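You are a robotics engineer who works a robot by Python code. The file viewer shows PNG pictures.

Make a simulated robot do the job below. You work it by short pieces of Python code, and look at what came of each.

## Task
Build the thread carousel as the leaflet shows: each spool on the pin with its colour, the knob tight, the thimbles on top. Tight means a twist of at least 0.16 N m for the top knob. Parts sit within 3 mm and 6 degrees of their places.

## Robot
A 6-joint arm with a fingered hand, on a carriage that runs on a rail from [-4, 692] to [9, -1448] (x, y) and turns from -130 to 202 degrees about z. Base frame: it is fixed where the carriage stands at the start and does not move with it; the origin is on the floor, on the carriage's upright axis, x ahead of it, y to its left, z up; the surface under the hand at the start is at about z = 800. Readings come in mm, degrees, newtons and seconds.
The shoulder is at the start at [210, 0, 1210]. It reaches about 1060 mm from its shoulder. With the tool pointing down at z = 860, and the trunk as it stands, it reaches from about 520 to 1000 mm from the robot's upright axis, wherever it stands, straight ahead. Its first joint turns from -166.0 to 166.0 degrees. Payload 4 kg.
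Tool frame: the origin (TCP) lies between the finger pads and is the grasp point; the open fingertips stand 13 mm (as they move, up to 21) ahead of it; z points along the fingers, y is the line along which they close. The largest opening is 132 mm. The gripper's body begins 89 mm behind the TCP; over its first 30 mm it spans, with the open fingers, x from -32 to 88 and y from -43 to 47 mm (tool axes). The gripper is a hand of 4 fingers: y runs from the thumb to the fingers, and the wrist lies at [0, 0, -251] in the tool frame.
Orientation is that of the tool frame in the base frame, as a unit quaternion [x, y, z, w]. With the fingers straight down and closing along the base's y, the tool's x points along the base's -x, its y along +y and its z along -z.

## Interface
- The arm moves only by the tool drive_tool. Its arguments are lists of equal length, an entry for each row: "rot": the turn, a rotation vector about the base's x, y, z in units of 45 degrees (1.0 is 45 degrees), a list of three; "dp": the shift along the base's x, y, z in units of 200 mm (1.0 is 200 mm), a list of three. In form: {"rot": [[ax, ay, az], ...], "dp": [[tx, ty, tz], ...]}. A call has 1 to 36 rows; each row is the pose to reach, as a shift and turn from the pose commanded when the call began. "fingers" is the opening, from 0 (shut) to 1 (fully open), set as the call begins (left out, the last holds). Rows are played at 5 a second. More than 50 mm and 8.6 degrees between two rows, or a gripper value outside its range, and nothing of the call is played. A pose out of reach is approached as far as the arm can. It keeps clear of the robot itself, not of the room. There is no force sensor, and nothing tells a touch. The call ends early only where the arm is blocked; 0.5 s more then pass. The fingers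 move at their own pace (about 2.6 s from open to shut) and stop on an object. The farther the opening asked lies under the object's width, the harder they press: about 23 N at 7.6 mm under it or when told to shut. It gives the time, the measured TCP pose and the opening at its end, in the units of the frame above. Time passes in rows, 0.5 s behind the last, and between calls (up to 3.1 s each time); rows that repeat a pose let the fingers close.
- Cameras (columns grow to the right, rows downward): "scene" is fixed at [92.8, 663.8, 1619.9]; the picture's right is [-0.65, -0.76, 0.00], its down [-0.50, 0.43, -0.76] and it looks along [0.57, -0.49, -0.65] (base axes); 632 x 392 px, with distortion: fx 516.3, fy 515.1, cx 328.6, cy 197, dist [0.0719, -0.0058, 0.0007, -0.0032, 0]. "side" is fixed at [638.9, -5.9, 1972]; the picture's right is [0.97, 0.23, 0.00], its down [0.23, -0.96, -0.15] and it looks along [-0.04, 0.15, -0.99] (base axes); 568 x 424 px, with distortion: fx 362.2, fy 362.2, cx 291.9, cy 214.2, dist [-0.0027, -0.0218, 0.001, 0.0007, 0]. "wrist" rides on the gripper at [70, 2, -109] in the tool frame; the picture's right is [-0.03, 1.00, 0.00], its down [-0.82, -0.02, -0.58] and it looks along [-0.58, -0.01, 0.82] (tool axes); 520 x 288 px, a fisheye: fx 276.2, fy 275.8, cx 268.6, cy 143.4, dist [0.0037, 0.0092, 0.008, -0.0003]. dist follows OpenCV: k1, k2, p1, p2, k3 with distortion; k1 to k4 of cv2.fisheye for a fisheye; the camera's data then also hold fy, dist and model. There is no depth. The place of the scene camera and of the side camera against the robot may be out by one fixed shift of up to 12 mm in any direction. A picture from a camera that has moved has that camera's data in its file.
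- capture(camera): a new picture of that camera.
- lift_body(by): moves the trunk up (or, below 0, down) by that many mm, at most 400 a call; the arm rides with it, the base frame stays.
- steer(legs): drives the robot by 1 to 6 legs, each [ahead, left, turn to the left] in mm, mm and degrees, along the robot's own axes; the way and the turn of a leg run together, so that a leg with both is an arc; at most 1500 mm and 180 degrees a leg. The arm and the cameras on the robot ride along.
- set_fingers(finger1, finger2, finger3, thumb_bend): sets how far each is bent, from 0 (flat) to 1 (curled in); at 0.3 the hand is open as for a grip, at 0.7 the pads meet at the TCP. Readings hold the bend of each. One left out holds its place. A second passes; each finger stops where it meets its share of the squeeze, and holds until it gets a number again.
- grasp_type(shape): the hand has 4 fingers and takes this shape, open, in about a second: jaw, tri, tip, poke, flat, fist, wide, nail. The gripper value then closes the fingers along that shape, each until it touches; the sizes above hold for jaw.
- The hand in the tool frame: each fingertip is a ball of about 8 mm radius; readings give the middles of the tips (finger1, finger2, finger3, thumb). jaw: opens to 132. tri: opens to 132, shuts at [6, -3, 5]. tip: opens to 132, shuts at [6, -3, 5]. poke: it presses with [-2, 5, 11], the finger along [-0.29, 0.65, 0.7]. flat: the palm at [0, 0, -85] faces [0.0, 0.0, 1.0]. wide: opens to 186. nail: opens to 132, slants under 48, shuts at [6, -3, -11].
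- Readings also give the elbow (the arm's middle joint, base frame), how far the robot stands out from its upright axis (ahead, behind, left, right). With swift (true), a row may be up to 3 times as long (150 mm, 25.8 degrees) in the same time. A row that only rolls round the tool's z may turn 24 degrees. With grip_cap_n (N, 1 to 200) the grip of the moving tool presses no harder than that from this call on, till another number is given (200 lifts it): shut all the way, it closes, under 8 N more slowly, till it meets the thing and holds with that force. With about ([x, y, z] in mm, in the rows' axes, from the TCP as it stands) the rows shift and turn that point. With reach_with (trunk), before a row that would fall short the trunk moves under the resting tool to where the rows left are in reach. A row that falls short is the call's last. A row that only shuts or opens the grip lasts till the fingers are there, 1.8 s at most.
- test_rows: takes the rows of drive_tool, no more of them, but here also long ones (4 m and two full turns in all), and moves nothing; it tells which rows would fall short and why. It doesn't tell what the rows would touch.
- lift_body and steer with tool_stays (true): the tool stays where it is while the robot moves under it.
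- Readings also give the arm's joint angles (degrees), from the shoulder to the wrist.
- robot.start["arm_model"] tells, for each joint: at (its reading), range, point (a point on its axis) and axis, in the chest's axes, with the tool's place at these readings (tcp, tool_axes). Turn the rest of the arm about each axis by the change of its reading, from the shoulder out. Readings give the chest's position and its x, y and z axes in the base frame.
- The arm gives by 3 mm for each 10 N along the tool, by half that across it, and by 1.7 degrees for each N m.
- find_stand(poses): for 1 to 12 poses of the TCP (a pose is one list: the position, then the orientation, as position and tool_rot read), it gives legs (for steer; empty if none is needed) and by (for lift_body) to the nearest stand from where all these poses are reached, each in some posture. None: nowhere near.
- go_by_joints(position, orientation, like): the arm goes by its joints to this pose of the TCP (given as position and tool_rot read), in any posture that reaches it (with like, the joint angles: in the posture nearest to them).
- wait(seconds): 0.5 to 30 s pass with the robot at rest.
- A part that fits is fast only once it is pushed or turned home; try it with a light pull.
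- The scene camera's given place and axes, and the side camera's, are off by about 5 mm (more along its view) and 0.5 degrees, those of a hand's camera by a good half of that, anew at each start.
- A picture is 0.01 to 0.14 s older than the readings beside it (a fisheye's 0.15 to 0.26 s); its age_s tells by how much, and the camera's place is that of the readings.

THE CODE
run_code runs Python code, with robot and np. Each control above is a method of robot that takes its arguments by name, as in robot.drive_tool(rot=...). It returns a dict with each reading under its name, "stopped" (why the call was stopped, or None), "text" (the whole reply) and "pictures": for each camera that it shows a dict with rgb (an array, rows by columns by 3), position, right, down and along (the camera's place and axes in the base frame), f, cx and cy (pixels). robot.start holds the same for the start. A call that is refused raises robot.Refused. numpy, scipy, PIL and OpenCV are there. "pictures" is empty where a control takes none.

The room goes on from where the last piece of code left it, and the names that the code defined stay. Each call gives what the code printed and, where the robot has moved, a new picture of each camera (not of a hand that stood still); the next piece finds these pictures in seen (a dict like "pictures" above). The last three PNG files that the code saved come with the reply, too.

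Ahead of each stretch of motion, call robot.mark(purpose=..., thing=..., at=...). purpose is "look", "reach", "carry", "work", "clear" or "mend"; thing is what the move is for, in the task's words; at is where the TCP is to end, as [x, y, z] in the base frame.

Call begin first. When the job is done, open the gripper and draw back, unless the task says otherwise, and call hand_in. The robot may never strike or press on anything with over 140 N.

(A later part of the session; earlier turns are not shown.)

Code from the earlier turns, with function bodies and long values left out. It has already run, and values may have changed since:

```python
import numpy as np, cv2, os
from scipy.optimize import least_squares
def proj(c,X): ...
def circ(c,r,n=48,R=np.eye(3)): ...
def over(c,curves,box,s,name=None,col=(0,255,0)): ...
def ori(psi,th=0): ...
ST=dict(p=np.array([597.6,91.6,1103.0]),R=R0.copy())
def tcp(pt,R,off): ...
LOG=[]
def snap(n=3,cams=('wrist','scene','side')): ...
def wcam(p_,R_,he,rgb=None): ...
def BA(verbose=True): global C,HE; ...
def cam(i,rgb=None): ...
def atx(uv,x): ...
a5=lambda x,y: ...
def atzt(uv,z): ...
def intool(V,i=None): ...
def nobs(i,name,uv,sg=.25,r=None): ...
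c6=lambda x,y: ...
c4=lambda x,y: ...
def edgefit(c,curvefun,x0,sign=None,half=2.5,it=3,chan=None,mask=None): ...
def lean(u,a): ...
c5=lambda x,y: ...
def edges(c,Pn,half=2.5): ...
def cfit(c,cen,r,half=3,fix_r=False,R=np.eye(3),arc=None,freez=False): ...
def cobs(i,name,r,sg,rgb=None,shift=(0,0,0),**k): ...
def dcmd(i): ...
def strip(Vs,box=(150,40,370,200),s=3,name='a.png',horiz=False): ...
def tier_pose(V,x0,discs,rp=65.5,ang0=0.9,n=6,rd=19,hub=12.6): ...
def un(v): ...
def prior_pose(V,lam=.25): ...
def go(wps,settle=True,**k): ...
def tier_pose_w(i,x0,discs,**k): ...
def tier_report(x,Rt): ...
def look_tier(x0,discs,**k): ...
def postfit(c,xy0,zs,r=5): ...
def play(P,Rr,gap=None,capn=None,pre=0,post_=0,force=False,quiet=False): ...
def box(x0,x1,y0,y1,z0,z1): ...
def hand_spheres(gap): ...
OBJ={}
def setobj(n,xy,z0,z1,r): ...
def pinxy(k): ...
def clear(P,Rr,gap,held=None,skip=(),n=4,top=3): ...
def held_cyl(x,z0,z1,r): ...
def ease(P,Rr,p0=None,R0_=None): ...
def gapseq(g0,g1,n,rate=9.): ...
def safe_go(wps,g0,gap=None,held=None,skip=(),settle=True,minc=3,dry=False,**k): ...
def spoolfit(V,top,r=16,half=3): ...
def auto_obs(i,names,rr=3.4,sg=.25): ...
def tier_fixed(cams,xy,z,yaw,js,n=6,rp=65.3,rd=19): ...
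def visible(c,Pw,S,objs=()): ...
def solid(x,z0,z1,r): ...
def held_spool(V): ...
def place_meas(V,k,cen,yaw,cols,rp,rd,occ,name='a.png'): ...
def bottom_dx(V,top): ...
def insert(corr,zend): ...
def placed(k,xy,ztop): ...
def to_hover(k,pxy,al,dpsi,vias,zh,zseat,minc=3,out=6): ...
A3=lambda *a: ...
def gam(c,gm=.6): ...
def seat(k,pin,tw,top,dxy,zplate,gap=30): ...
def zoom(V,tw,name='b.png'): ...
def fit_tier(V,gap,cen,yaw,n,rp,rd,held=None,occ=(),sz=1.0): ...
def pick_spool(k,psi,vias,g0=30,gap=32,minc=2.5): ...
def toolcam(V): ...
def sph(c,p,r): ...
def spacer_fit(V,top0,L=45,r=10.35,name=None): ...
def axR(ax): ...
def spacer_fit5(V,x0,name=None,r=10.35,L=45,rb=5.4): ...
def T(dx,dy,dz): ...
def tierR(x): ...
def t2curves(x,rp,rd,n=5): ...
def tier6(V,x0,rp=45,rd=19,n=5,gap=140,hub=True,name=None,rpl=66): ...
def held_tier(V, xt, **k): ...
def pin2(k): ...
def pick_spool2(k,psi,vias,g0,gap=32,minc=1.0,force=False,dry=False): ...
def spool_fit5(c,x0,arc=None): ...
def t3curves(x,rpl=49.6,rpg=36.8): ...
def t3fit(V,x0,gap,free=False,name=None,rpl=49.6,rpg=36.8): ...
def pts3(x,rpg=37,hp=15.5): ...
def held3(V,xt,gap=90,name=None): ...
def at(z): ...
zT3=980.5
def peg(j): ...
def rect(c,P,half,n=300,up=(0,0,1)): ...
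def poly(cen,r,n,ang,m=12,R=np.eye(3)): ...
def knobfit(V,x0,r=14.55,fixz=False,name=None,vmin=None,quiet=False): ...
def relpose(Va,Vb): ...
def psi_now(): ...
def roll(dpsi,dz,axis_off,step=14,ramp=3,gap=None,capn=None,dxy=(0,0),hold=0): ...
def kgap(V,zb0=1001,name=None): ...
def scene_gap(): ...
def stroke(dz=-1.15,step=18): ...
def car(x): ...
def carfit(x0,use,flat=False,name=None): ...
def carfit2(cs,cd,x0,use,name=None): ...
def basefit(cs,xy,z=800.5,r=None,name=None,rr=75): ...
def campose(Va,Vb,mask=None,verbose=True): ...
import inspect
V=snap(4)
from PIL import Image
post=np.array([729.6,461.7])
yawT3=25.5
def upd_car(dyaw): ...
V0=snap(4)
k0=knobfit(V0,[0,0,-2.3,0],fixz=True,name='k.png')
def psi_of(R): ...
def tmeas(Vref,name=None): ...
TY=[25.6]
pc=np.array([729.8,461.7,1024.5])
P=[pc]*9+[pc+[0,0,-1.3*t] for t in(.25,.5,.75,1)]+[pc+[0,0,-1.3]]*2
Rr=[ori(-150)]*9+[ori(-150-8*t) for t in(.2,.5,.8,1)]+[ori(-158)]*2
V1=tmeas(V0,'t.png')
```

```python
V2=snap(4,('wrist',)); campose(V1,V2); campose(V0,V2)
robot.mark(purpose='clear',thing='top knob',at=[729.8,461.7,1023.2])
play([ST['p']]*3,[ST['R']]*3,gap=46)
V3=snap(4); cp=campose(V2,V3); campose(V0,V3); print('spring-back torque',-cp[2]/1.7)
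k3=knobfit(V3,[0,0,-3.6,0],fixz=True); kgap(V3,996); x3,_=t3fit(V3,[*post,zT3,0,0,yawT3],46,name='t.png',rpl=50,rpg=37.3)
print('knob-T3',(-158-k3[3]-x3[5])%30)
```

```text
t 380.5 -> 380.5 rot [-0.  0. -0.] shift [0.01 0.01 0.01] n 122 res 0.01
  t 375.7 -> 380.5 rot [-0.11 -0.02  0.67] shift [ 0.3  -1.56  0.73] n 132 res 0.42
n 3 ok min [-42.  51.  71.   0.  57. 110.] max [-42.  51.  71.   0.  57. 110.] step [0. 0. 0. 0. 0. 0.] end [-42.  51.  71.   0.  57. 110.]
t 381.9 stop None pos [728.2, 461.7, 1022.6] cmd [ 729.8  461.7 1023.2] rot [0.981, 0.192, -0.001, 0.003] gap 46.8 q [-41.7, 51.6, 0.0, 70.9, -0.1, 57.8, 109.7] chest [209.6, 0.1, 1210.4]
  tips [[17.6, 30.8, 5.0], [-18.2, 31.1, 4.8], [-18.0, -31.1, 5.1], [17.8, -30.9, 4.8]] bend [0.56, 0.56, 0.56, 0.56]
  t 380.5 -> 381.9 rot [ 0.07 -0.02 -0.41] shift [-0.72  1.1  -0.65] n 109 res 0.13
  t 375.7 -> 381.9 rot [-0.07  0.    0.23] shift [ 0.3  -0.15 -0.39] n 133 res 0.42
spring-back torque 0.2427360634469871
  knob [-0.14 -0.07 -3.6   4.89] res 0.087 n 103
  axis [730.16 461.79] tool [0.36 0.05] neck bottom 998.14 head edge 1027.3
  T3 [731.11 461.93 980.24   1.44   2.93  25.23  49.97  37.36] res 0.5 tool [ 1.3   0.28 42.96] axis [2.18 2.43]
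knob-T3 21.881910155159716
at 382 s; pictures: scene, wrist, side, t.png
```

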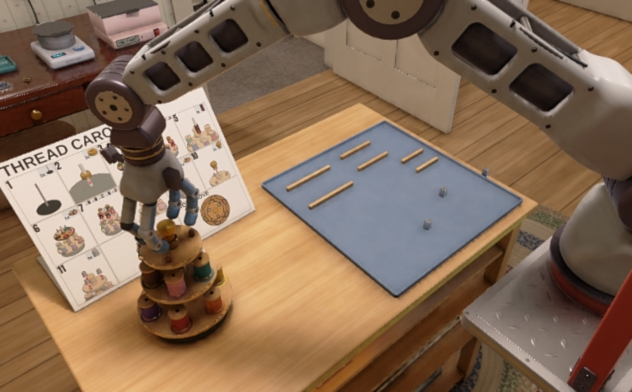

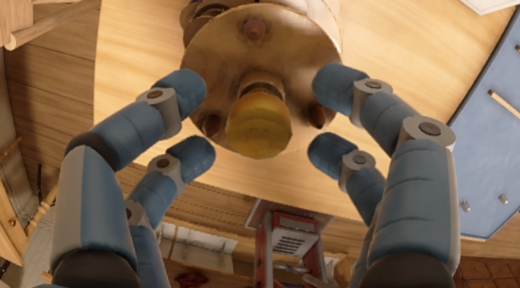

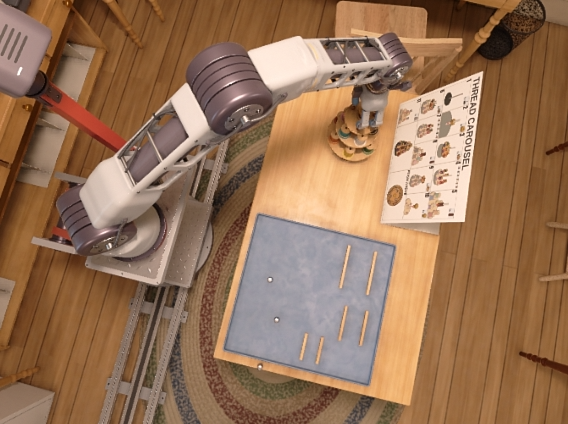

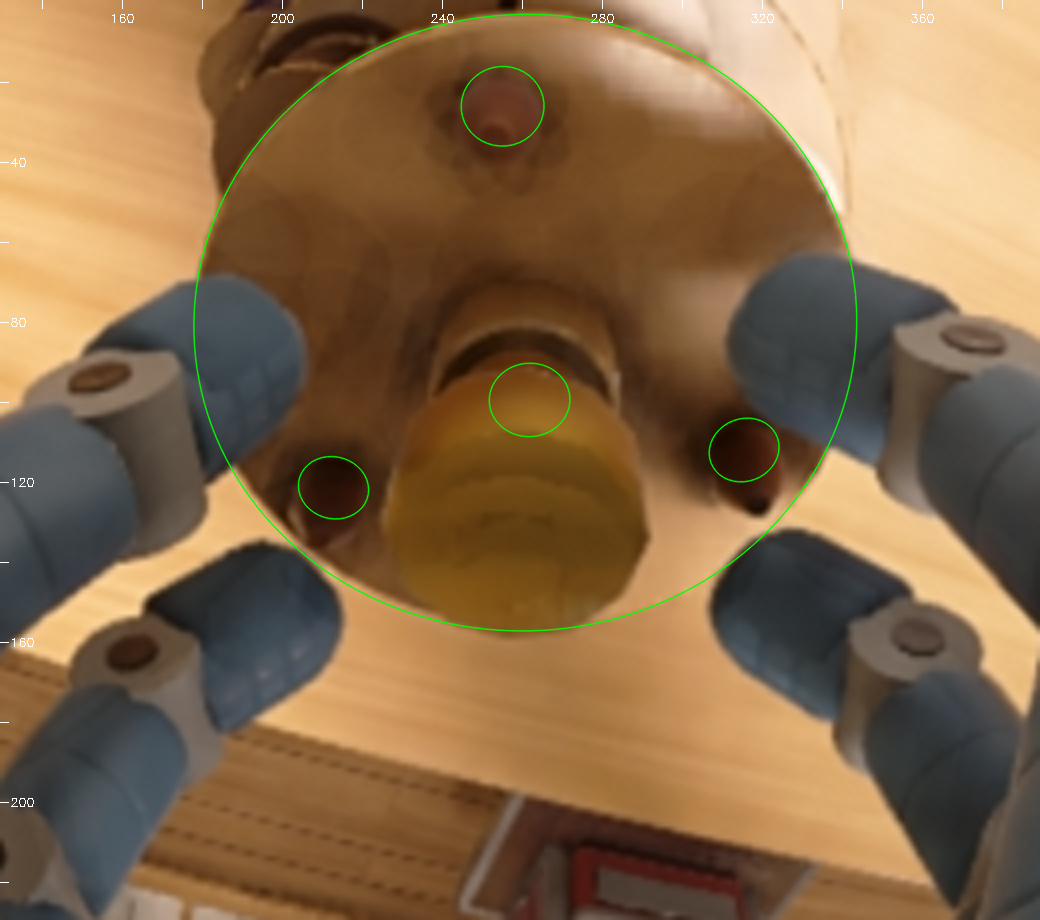

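```python
post=np.array([729.9,461.7]); yawT3=25.4; upd_car(0); setobj('knob',post,996.5,1032,14.55)
OFF=np.array([17.8,0,0])
R1=ori(-205); g=tcp([576.8,-52.3,824.5],R1,OFF); h=g+[0,0,24]
robot.mark(purpose='reach',thing='thimble',at=g.round(1).tolist())
wps=[(np.array([729.8,461.7,1075]),ori(-158),30,28),(np.array([690,340,1060]),ori(-168),45,60),(h+[8,25,55],ori(-203),45,45),(h,R1,25,0)]
safe_go(wps,46,post_=1)
Va=snap(4)
cw=wcam(*Va['cmd'],HE,Va['wrist']['rgb']); uv=proj(cw,np.array([[576.8,-52.3,816]]))[0]; print(uv)
over(gam(cw,.8),[circ(np.array([576.8,-52.3,806]),9),circ(np.array([576.8,-52.3,826]),7)],(int(uv[0])-40,int(uv[1])-40,int(uv[0])+40,int(uv[1])+40),11,'t.png')
```

```text
clear [(11.6, 'knob', 1.2), (13.2, 'peg1', 0.0), (13.2, 'peg2', 0.0)]
n 20 ok min [-42.  31.  70.  -0.  -3. 108.] max [  7.  51. 138.   0.  61. 116.] step [5. 4. 9. 0. 5. 2.] end [  7.  46. 137.  -0.  -3. 108.]
t 386.2 stop None pos [560.3, -46.1, 848.8] cmd [560.7 -44.8 848.5] rot [0.976, -0.216, -0.001, 0.002] gap 46.8 q [7.5, 45.6, 0.0, 137.0, 0.6, -2.4, 106.8] chest [209.6, 0.1, 1210.4]
  tips [[17.6, 30.8, 5.0], [-18.2, 31.1, 4.8], [-18.0, -31.1, 5.1], [17.8, -30.9, 4.8]] bend [0.56, 0.56, 0.56, 0.56]
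[259.3   68.46]
at 386 s; pictures: scene, wrist, side, t.png
```

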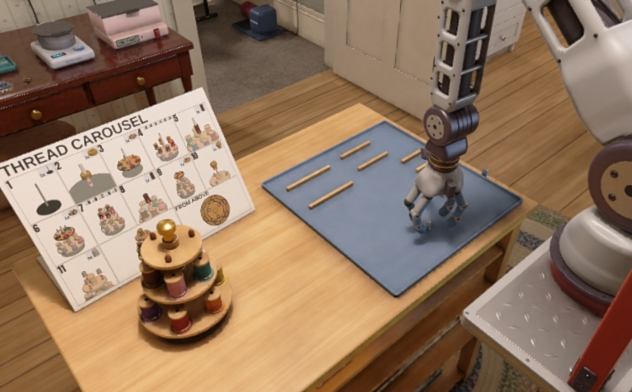

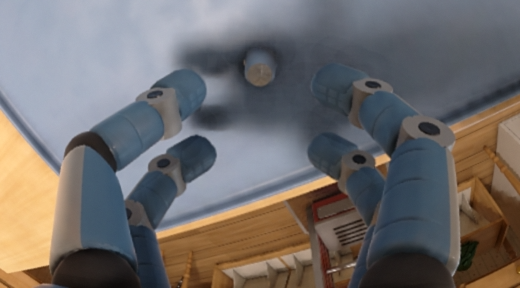

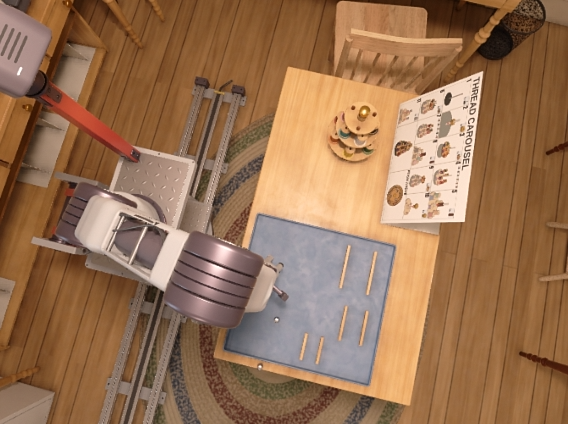

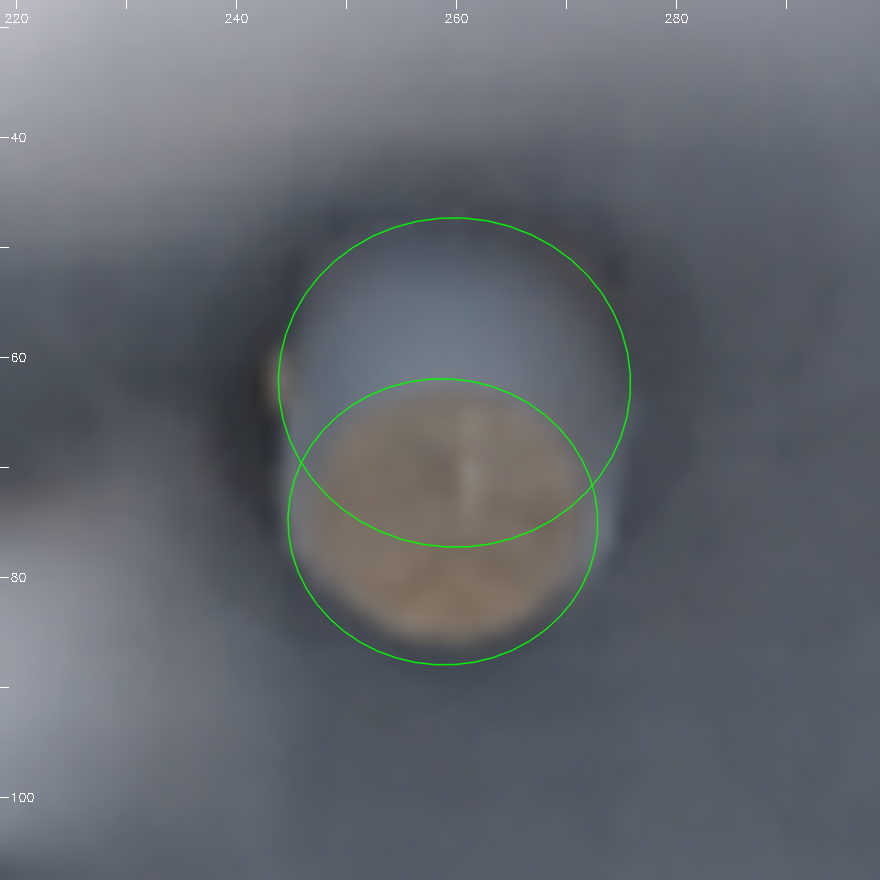

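```python
def stretch(c,box):
    im=c['rgb'].astype(float); s=im[box[1]:box[3],box[0]:box[2]]; lo,hi=np.percentile(s,.5),np.percentile(s,99.7)
    return dict(c,rgb=(np.clip((im-lo)/(hi-lo),0,1)**.7*255).astype(np.uint8))
def thfit(V,xy0,z0,name=None,H=20,rt=5.95):
    cw=wcam(*V['cmd'],HE,V['wrist']['rgb']); xy=np.array(xy0,float)
    y=np.r_[xy,rt]
    for h in(4,2.5,1.8):
        tg,N,ok=edges(cw,circ(np.r_[y[:2],z0+H],y[2],80),h)
        s=least_squares(lambda u:((proj(cw,circ(np.r_[u[:2],z0+H],u[2],80))-tg)*N).sum(1)[ok],y,loss='cauchy',f_scale=.25); y=s.x
    pt,Rt=V['cmd']; print('  top',y.round(2),'res',np.median(np.abs(s.fun)).round(2),'tool',(Rt.T@(np.r_[y[:2],z0]-pt)).round(2))
    if name:
        uv=proj(cw,np.r_[y[:2],z0+10][None])[0]; box=(int(uv[0])-40,int(uv[1])-40,int(uv[0])+40,int(uv[1])+40)
        over(stretch(cw,box),[circ(np.r_[y[:2],z0],9),circ(np.r_[y[:2],z0+H],y[2])],box,11,name)
    return y
y=thfit(Va,[576.8,-52.3],806,'t.png')
box=(220,30,300,110); over(stretch(cw,box),[],box,11,'u.png')
Vs=Va['scene']; uv=proj(Vs,np.array([[626.1,-165.4,816]]))[0]; print(uv)
```

```text
top [577.02 -52.73   6.19] res 0.14 tool [18.18  0.29 42.5 ]
[442.57 191.78]
at 386 s; pictures: t.png, u.png
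```

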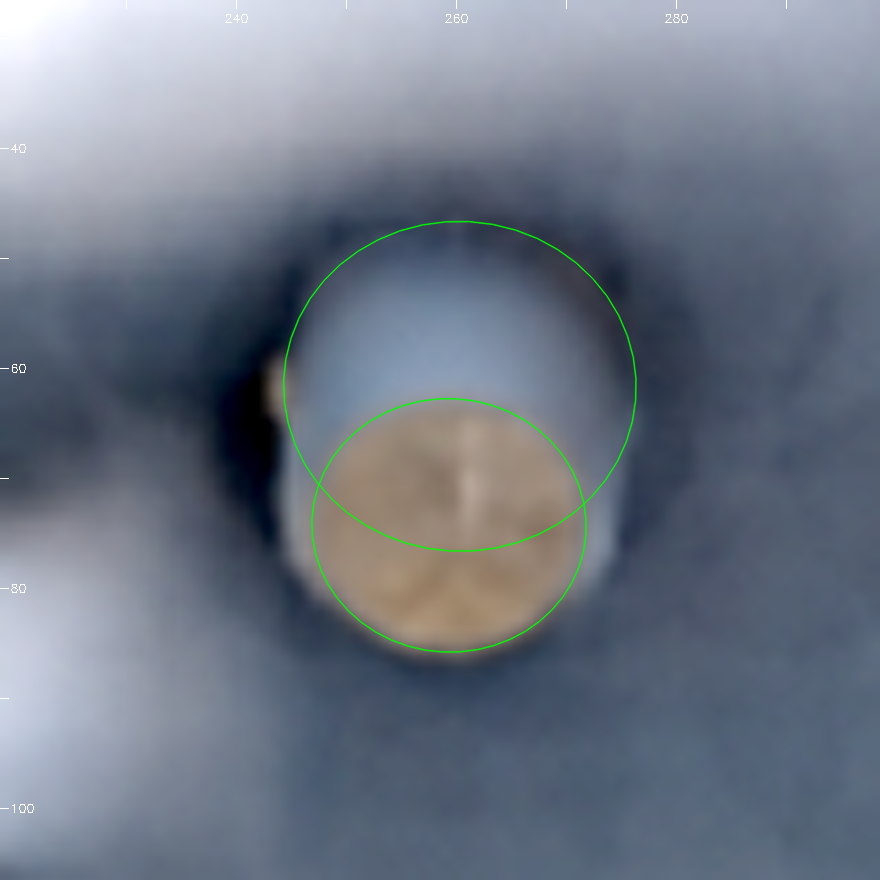

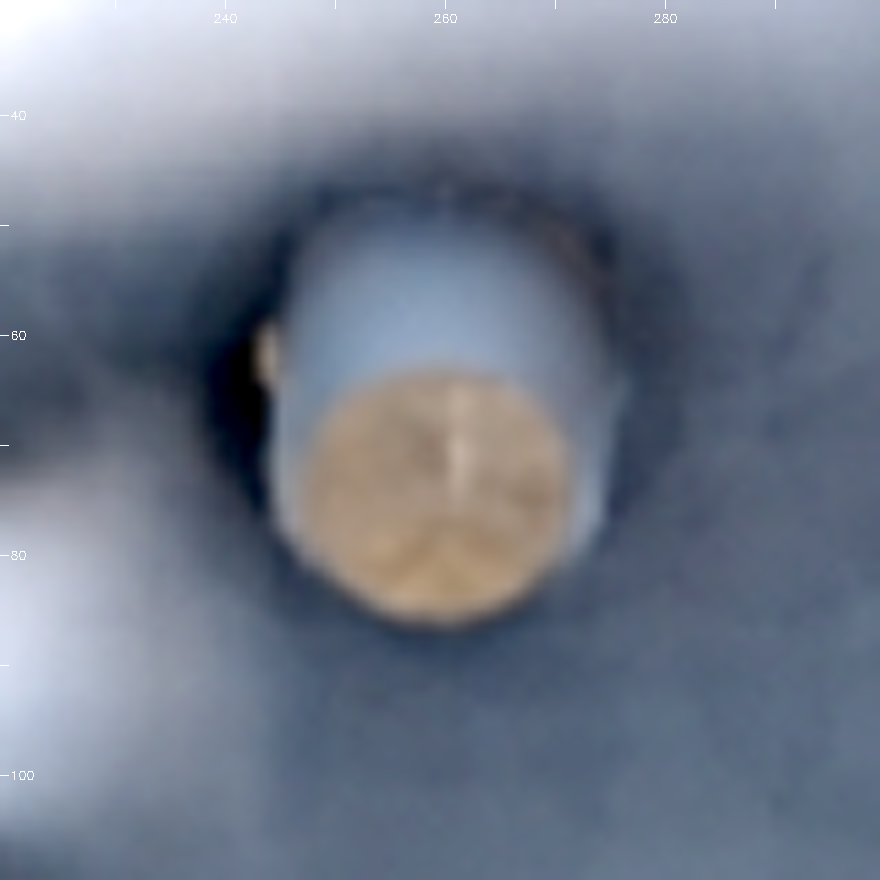

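```python
OFF=np.array([18.2,0,0])
g=tcp([577.0,-52.7,823.6],R1,OFF)
go([(g,R1,14,0)],gap=28)
play([g]*10,[R1]*10,gap=0,capn=12)
Vg=snap(3,('wrist',))
robot.mark(purpose='carry',thing='thimble',at=tcp(np.r_[peg(1),998.5],R1,OFF).round(1).tolist())
go([(g+[2,4,22],R1,9,0)])
Vb=snap(4)
def two(Vs,box=(205,50,315,140),name='t.png',k=7):
    ims=[Image.fromarray(stretch(v['wrist'],box)['rgb']).crop(box).resize(((box[2]-box[0])*k,(box[3]-box[1])*k),Image.BICUBIC) for v in Vs]
    o=Image.new('RGB',(sum(i.width for i in ims),ims[0].height)); x=0
    for i in ims: o.paste(i,(x,0)); x+=i.width
    o.save(name)
two([Vg,Vb])
```

```text
n 4 ok min [  7.  47. 136.  -0.  -6. 108.] max [  7.  50. 137.  -0.  -4. 108.] step [0. 2. 1. 1. 1. 1.] end [  7.  50. 136.  -0.  -6. 108.]
t 387.5 stop None pos [562.3, -46.1, 823.8] cmd [560.5 -45.  823.6] rot [0.976, -0.216, -0.001, 0.002] gap 28.8 q [7.3, 49.8, 0.0, 135.6, 0.3, -5.3, 107.2] chest [209.6, 0.1, 1210.4]
  tips [[17.7, 20.5, 5.3], [-17.8, 21.3, 5.2], [-17.8, -22.0, 5.4], [18.6, -22.5, 4.3]] bend [0.62, 0.62, 0.62, 0.61]
n 10 ok min [  7.  50. 136.  -0.  -6. 108.] max [  7.  50. 136.  -0.  -6. 108.] step [0. 0. 0. 0. 0. 0.] end [  7.  50. 136.  -0.  -6. 108.]
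t 390.3 stop None pos [562.2, -46.1, 823.9] cmd [560.5 -45.  823.6] rot [0.976, -0.216, -0.001, 0.002] gap 7.6 q [7.3, 49.8, 0.0, 135.6, 0.3, -5.3, 107.3] chest [209.6, 0.1, 1210.4]
  tips [[17.8, 12.6, 5.2], [-17.9, 7.5, 4.8], [-17.3, -3.5, 5.0], [18.3, -13.2, 5.3]] bend [0.67, 0.71, 0.72, 0.66]
n 4 ok min [  7.  46. 136.  -0.  -5. 108.] max [  7.  49. 137.  -0.  -3. 108.] step [0. 1. 0. 0. 1. 1.] end [  7.  46. 137.  -0.  -3. 108.]
t 391.3 stop None pos [562.6, -40.8, 845.5] cmd [562.5 -41.  845.6] rot [0.976, -0.216, -0.001, 0.002] gap 7.6 q [6.6, 46.2, 0.0, 136.6, 0.8, -2.7, 107.5] chest [209.6, 0.1, 1210.4]
  tips [[17.8, 12.6, 5.2], [-17.9, 7.5, 4.8], [-17.3, -3.5, 5.0], [18.3, -13.2, 5.3]] bend [0.67, 0.71, 0.72, 0.66]
at 391 s; pictures: scene, wrist, side, t.png
```

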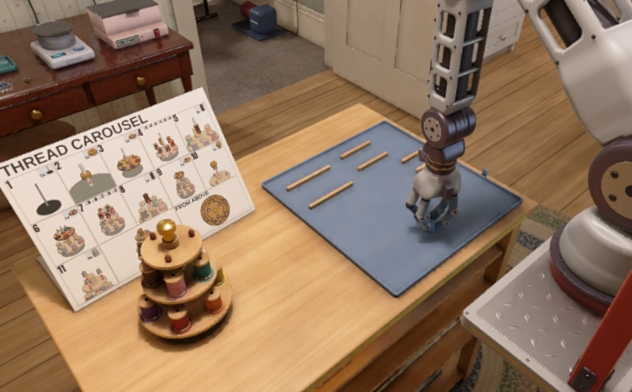

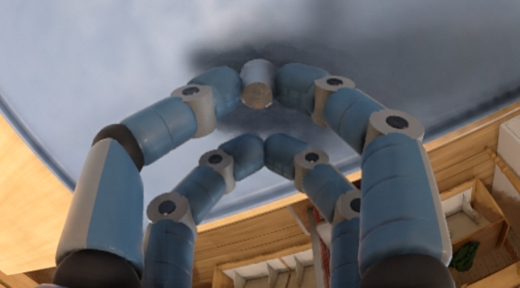

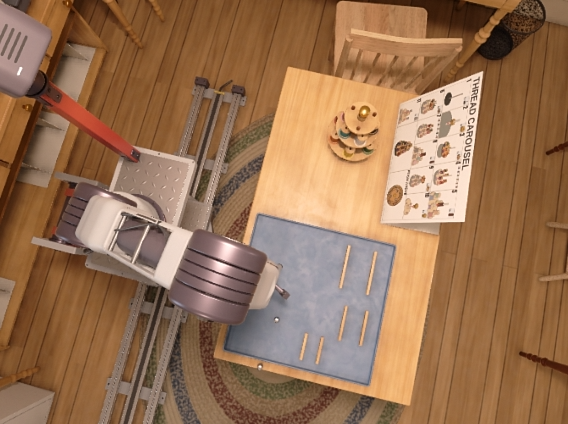

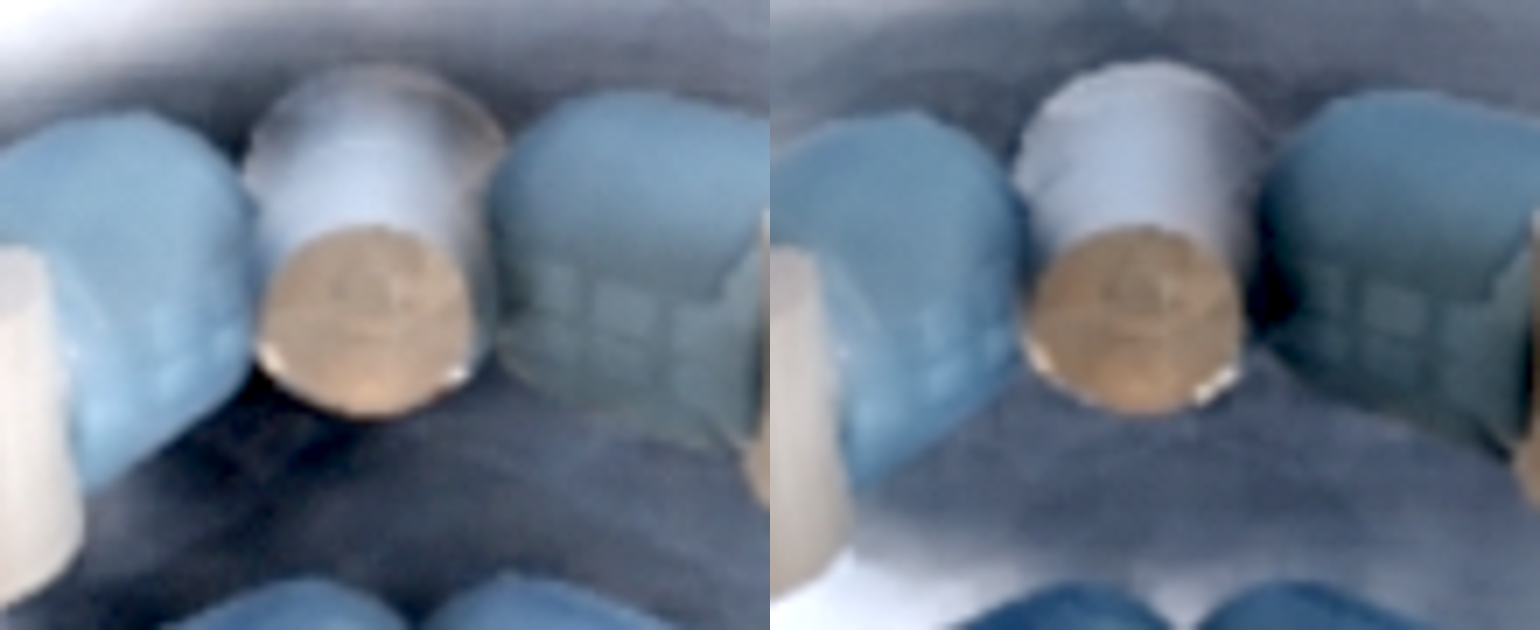

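```python
def thheld(V,x0=(18.2,0,17.6),name=None,H=20):
    c=toolcam(V); 
    def arc(cen,r,a0,a1,n=50):
        t=np.radians(np.linspace(a0,a1,n)); return np.asarray(cen)+r*np.c_[np.cos(t),np.sin(t),0*t]
    b=np.array([x0[0],x0[1],9.]); t=np.array([x0[0],x0[1],6.2])
    for h in(4,2.5,1.8):
        tg,N,ok=edges(c,arc([*b[:2],x0[2]],9,-70,70),h)
        s=least_squares(lambda u:((proj(c,arc([*u,x0[2]],9,-70,70))-tg)*N).sum(1)[ok],b[:2],loss='cauchy',f_scale=.25); b[:2]=s.x
        tg,N,ok=edges(c,arc([*t[:2],x0[2]-H],t[2],0,360,80),h)
        s2=least_squares(lambda u:((proj(c,arc([*u[:2],x0[2]-H],u[2],0,360,80))-tg)*N).sum(1)[ok],t,loss='cauchy',f_scale=.25); t=s2.x
    print('  held base',b.round(2),'top',t.round(2),'res',np.median(np.abs(s.fun)).round(2),np.median(np.abs(s2.fun)).round(2))
    if name: over(stretch(c,(215,45,305,135)),[arc([*b[:2],x0[2]],9,0,360),arc([*t[:2],x0[2]-H],t[2],0,360)],(215,45,305,135),9,name)
    return b,t
thheld(Vg); b,t=thheld(Vb)
TH1=OBJ.pop('th1')
hv=tcp(np.r_[peg(1),1019.5],R1,[b[0],b[1],0]); print(hv)
wps=[(np.array([575,10,960.]),R1,32,70),(np.array([650,370,1045.]),R1,42,70),(hv+[-2,-8,18],R1,30,16),(hv,R1,12,0)]
safe_go(wps,12,held=held_cyl(18.2,-2.4,17.6,9),post_=2)
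Vc=snap(4); b,t=thheld(Vc,name='u.png'); x,_=t3fit(Vc,[*post,zT3,0,0,yawT3],12,name='t.png',rpl=50,rpg=37.3)
```

```text
held base [19.03 -0.04  9.  ] top [18.28  0.04  6.26] res 0.23 0.14
  held base [19.24  0.05  9.  ] top [18.25  0.    6.3 ] res 0.15 0.21
[ 681.78  491.06 1019.5 ]
clear [(6.4, 'peg1', 21.0), (9.6, 'knob', 17.2), (17.9, 'T3hub', 21.0)]
n 23 ok min [-46.  27.  75.  -0.  -2. 109.] max [  6.  50. 138.   0.  55. 161.] step [5. 5. 6. 1. 4. 5.] end [-46.  50.  75.   0.  55. 161.]
t 396.0 stop None pos [681.0, 490.1, 1019.4] cmd [ 681.8  491.1 1019.5] rot [0.976, -0.216, -0.001, 0.002] gap 7.6 q [-46.1, 49.8, 0.0, 75.2, 0.1, 55.1, 160.9] chest [209.6, 0.1, 1210.4]
  tips [[17.8, 12.6, 5.2], [-17.9, 7.5, 4.8], [-17.3, -3.5, 5.0], [18.3, -13.2, 5.3]] bend [0.67, 0.71, 0.72, 0.66]
  held base [19.68  0.14  9.  ] top [18.91  0.02  6.26] res 0.11 0.12
  T3 [728.48 462.13 979.28   1.75  -4.35  23.5   50.01  37.28] res 0.16 tool [54.55  6.48 40.22] axis [-3.19  3.42]
at 396 s; pictures: scene, wrist, side, u.png, t.png
```

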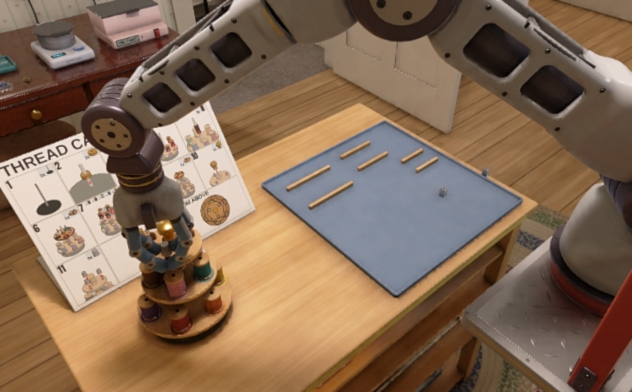

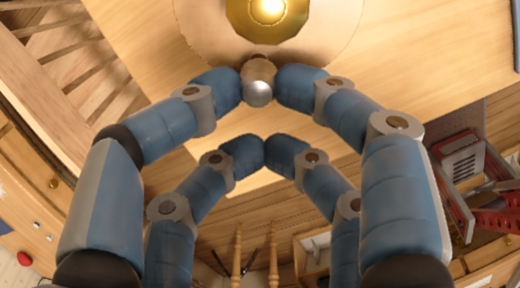

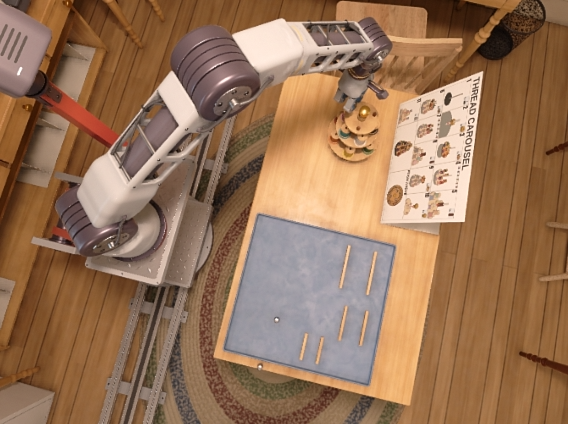

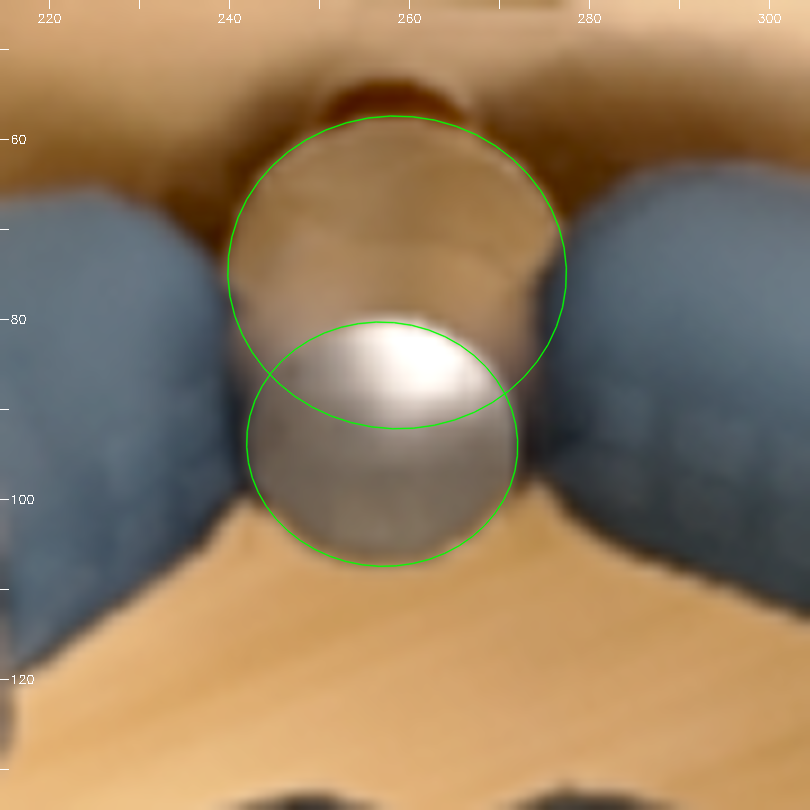

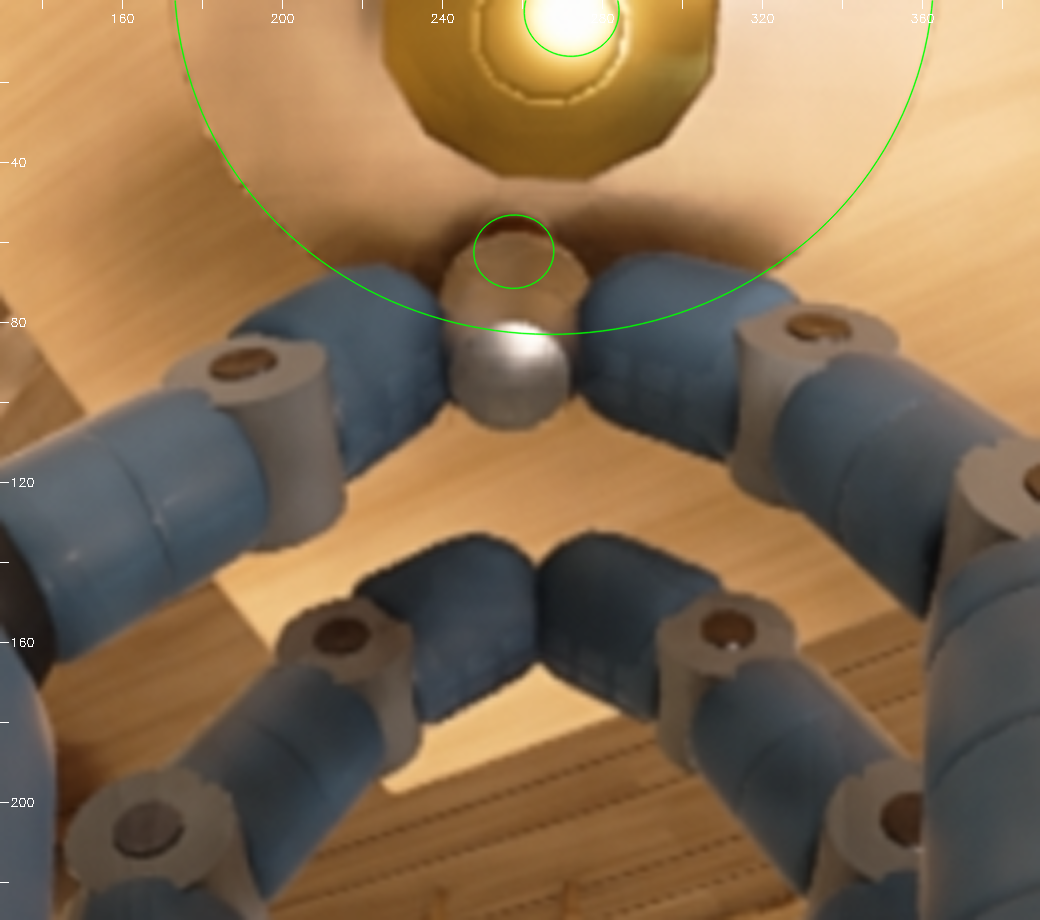

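```python
def arc(cen,r,a0,a1,n=50):
    t=np.radians(np.linspace(a0,a1,n)); return np.asarray(cen,float)+r*np.c_[np.cos(t),np.sin(t),0*t]
def pegtool(V,name=None,x0=(19,0),span=42):
    c=toolcam(V); pt,Rt=V['cmd']; z=pt[2]-zT3; p=np.array(x0,float)
    for h in(3,2,1.5):
        tg,N,ok=edges(c,arc([*p,z],5.6,-span,span,25),h)
        p=least_squares(lambda u:((proj(c,arc([*u,z],5.6,-span,span,25))-tg)*N).sum(1)[ok],p,loss='cauchy',f_scale=.25).x
    k=(Rt.T@(np.r_[post,0]-pt))[:2]; q=k.copy(); zk=pt[2]-1027.
    for h in(5,3,2):
        tg,N,ok=edges(c,arc([*k,zk],14.35,95,265,80),h)
        k=least_squares(lambda u:((proj(c,arc([*u,zk],14.35,95,265,80))-tg)*N).sum(1)[ok],k,loss='cauchy',f_scale=.6).x
    A=lambda u:np.vstack([arc([*u,z+.4],50,85,135,40),arc([*u,z+.4],50,225,275,40)])
    for h in(4,2.5,1.8):
        E=[edges(c,a_,h) for a_ in(A(q)[:40],A(q)[40:])]; tg,N,ok=[np.concatenate([e[i] for e in E]) for i in range(3)]
        q=least_squares(lambda u:((proj(c,A(u))-tg)*N).sum(1)[ok],q,loss='cauchy',f_scale=.3).x
    print('  peg foot',p.round(2),'knob',k.round(2),'plate',q.round(2),'expected axis',(Rt.T@(np.r_[post,0]-pt))[:2].round(2),'r',np.linalg.norm(p-k).round(2))
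    if name: over(gam(c,.8),[arc([*p,z],5.6,0,360),arc([*k,zk],14.35,0,360),arc([*q,z+.4],50,0,360,120)],(160,0,380,125),6,name)
    return p,k,q
p,k,q=pegtool(Vc,'t.png')
```

```text
peg foot [18.86 -0.9 ] knob [55.55  5.11] plate [55.96  5.14] expected axis [56.02  6.27] r 37.18
at 396 s; pictures: t.png
```

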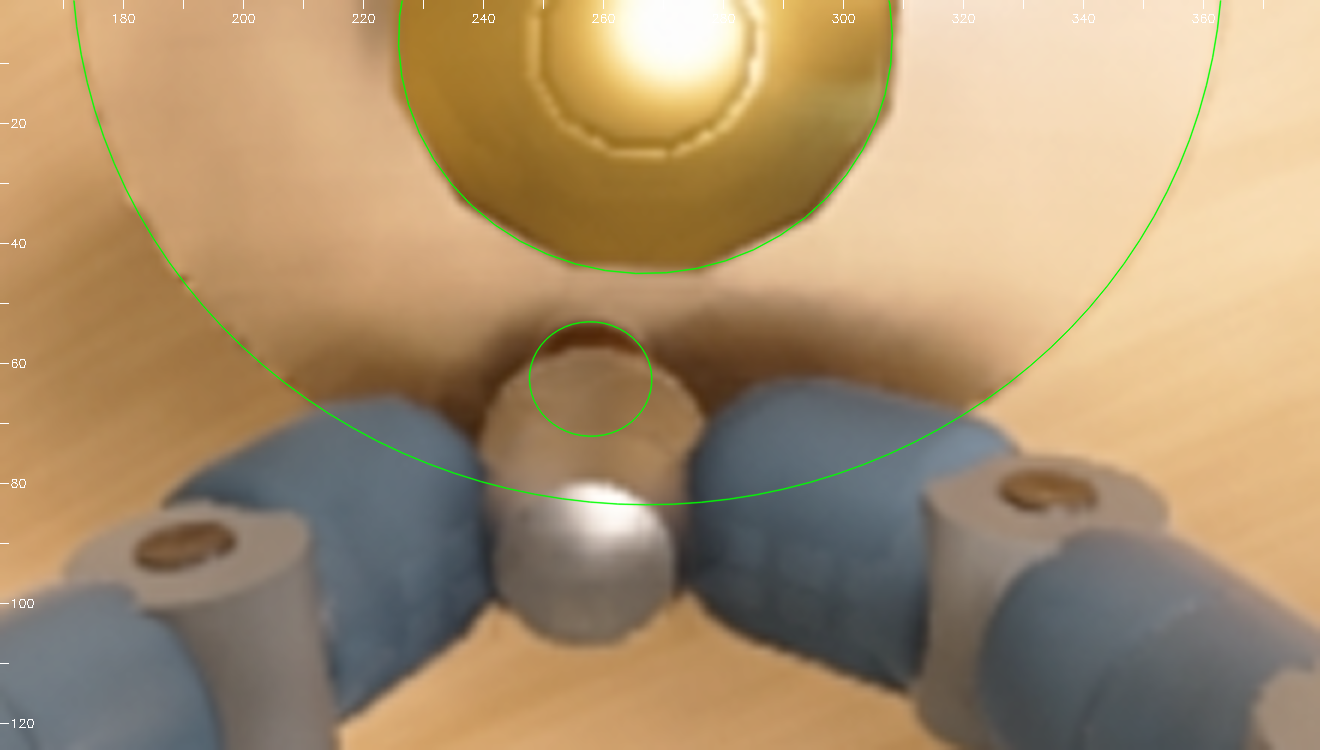

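```python
pl=ST['p']+R1@np.array([-.3,-1.,0]); pl[2]=998.4
go([(pl+[0,0,15],R1,8,3),(pl,R1,6,0)],post_=1)
Vd=snap(4); thheld(Vd,name='u.png'); two([Vc,Vd],(195,30,325,140),k=6)
```

```text
n 6 ok min [-46.  50.  75.   0.  53. 161.] max [-46.  51.  75.   0.  55. 161.] step [0. 1. 0. 0. 1. 0.] end [-46.  51.  75.   0.  53. 161.]
t 397.4 stop None pos [681.2, 490.9, 998.4] cmd [681.9 492.1 998.4] rot [0.976, -0.216, -0.001, 0.002] gap 7.6 q [-46.2, 51.5, 0.0, 75.3, 0.1, 53.3, 161.0] chest [209.7, 0.1, 1210.4]
  tips [[17.8, 12.6, 5.2], [-17.9, 7.5, 4.8], [-17.3, -3.5, 5.0], [18.3, -13.2, 5.3]] bend [0.67, 0.71, 0.72, 0.66]
  held base [19.52  0.35  9.  ] top [18.87  0.02  6.25] res 0.3 0.12
at 397 s; pictures: scene, wrist, side, u.png, t.png
```

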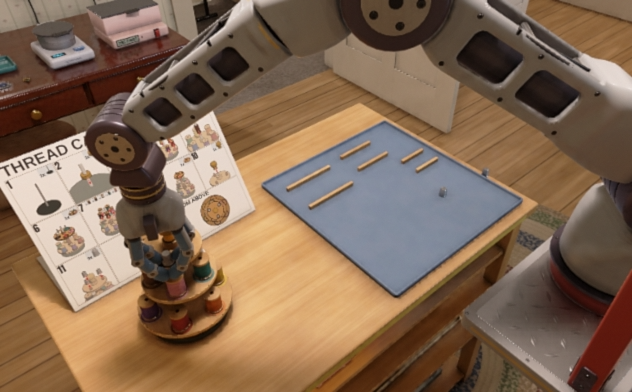

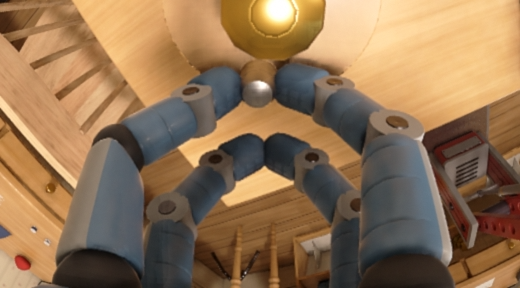

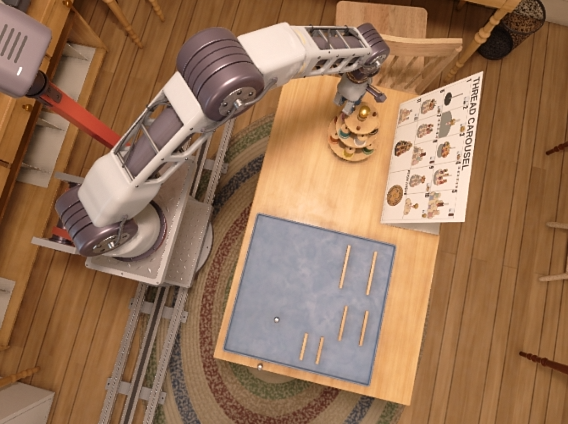

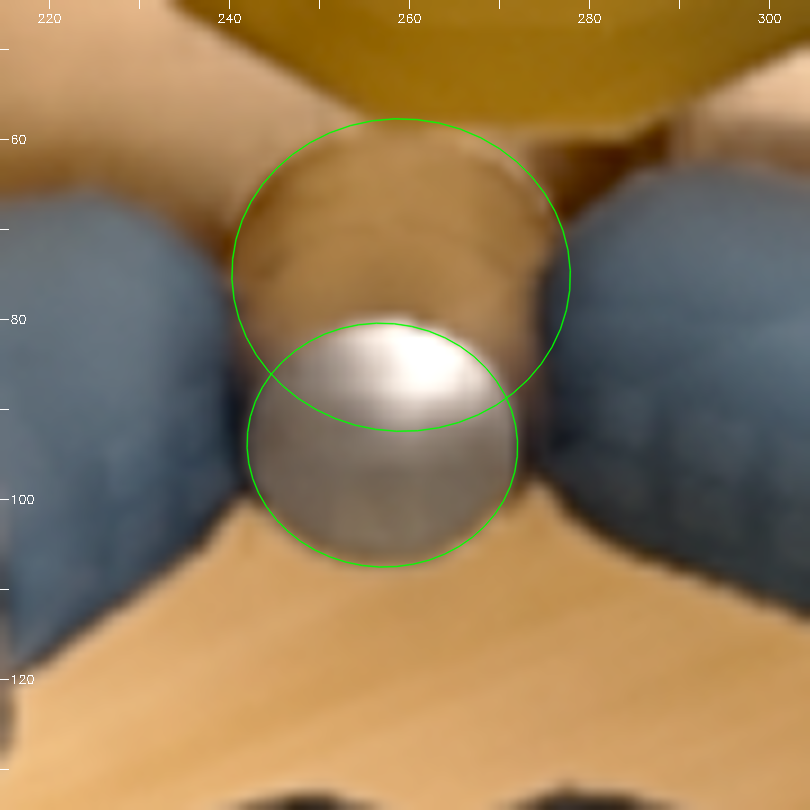

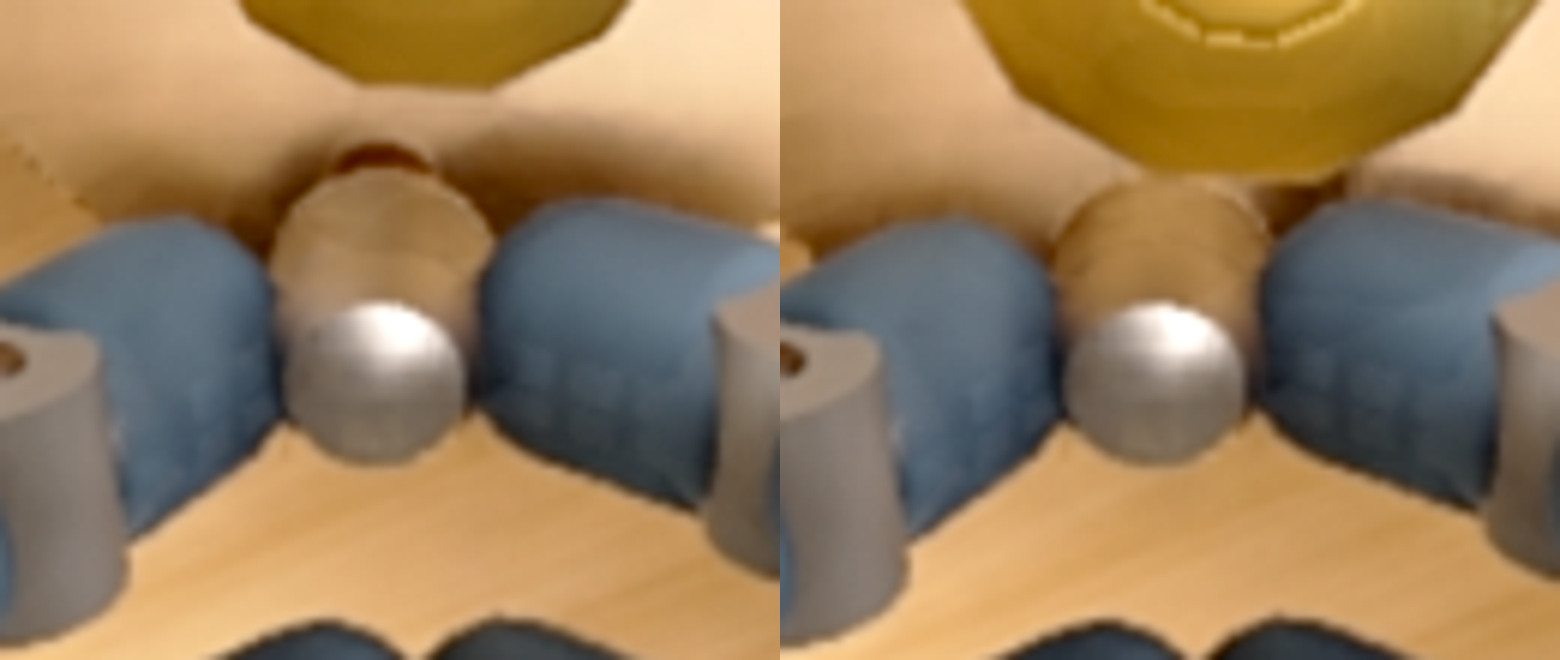

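```python
robot.mark(purpose='clear',thing='thimble',at=(ST['p']+[0,0,55]).round(1).tolist())
play([ST['p']]*2,[R1]*2,gap=46,quiet=True)
Ve=snap(3,('wrist',)); thheld(Ve)
setobj('tA',peg(1),zT3,zT3+21,9)
R3=ori(-90); g=tcp([610.2,-313.6,818.1],R3,OFF); h=g+[0,0,24]
robot.mark(purpose='reach',thing='thimble',at=g.round(1).tolist())
p0=ST['p'].copy()
wps=[(p0+[-3,1,72],R1,30,36),(np.array([650,330,1060]),ori(-180),45,70),(h+[6,40,70],ori(-94),45,55),(h,R3,25,0)]
safe_go(wps,46,post_=1)
Va=snap(4); y=thfit(Va,[610.2,-313.6],800.5,'t.png'); two([Vd,Ve],(195,30,325,140),'u.png',k=6)
uv=proj(Va['scene'],np.r_[post,990][None])[0].astype(int); over(gam(Va['scene'],.8),[],(uv[0]-50,uv[1]-45,uv[0]+50,uv[1]+55),9,'s.png')
```

```text
t 399.2 stop None pos [681.2, 490.9, 998.4] cmd [681.9 492.1 998.4] rot [0.976, -0.216, -0.001, 0.002] gap 46.2 q [-46.2, 51.5, 0.0, 75.3, 0.1, 53.3, 161.0] chest [209.6, 0.1, 1210.4]
  tips [[17.6, 31.1, 4.9], [-18.7, 31.6, 5.0], [-17.7, -31.3, 4.9], [18.1, -31.5, 5.0]] bend [0.56, 0.56, 0.56, 0.56]
  held base [19.24 -0.15  9.  ] top [18.72 -0.02  6.29] res 0.21 0.11
clear [(3.4, 'T3', 0.0), (11.5, 'tA', 0.0), (14.8, 'peg1', 0.0)]
n 28 ok min [-46.  27.  75.   0.  19. -40.] max [ 40.  53. 129.   0.  58. 161.] step [ 6.  4.  8.  0.  4. 12.] end [ 40.  53. 109.   0.  19. -40.]
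t 404.8 stop None pos [610.6, -330.6, 843.2] cmd [ 610.2 -331.8  842.1] rot [0.706, 0.709, 0.002, -0.001] gap 46.2 q [39.7, 52.3, 0.0, 109.0, 0.5, 18.7, -40.4] chest [209.6, 0.1, 1210.4]
  tips [[17.6, 31.1, 4.9], [-18.7, 31.6, 5.0], [-17.7, -31.3, 4.9], [18.1, -31.5, 5.0]] bend [0.56, 0.56, 0.56, 0.56]
  top [ 611.76 -314.92    6.23] res 0.11 tool [16.88  1.56 41.6 ]
at 405 s; pictures: scene, wrist, side, t.png, u.png, s.png
```

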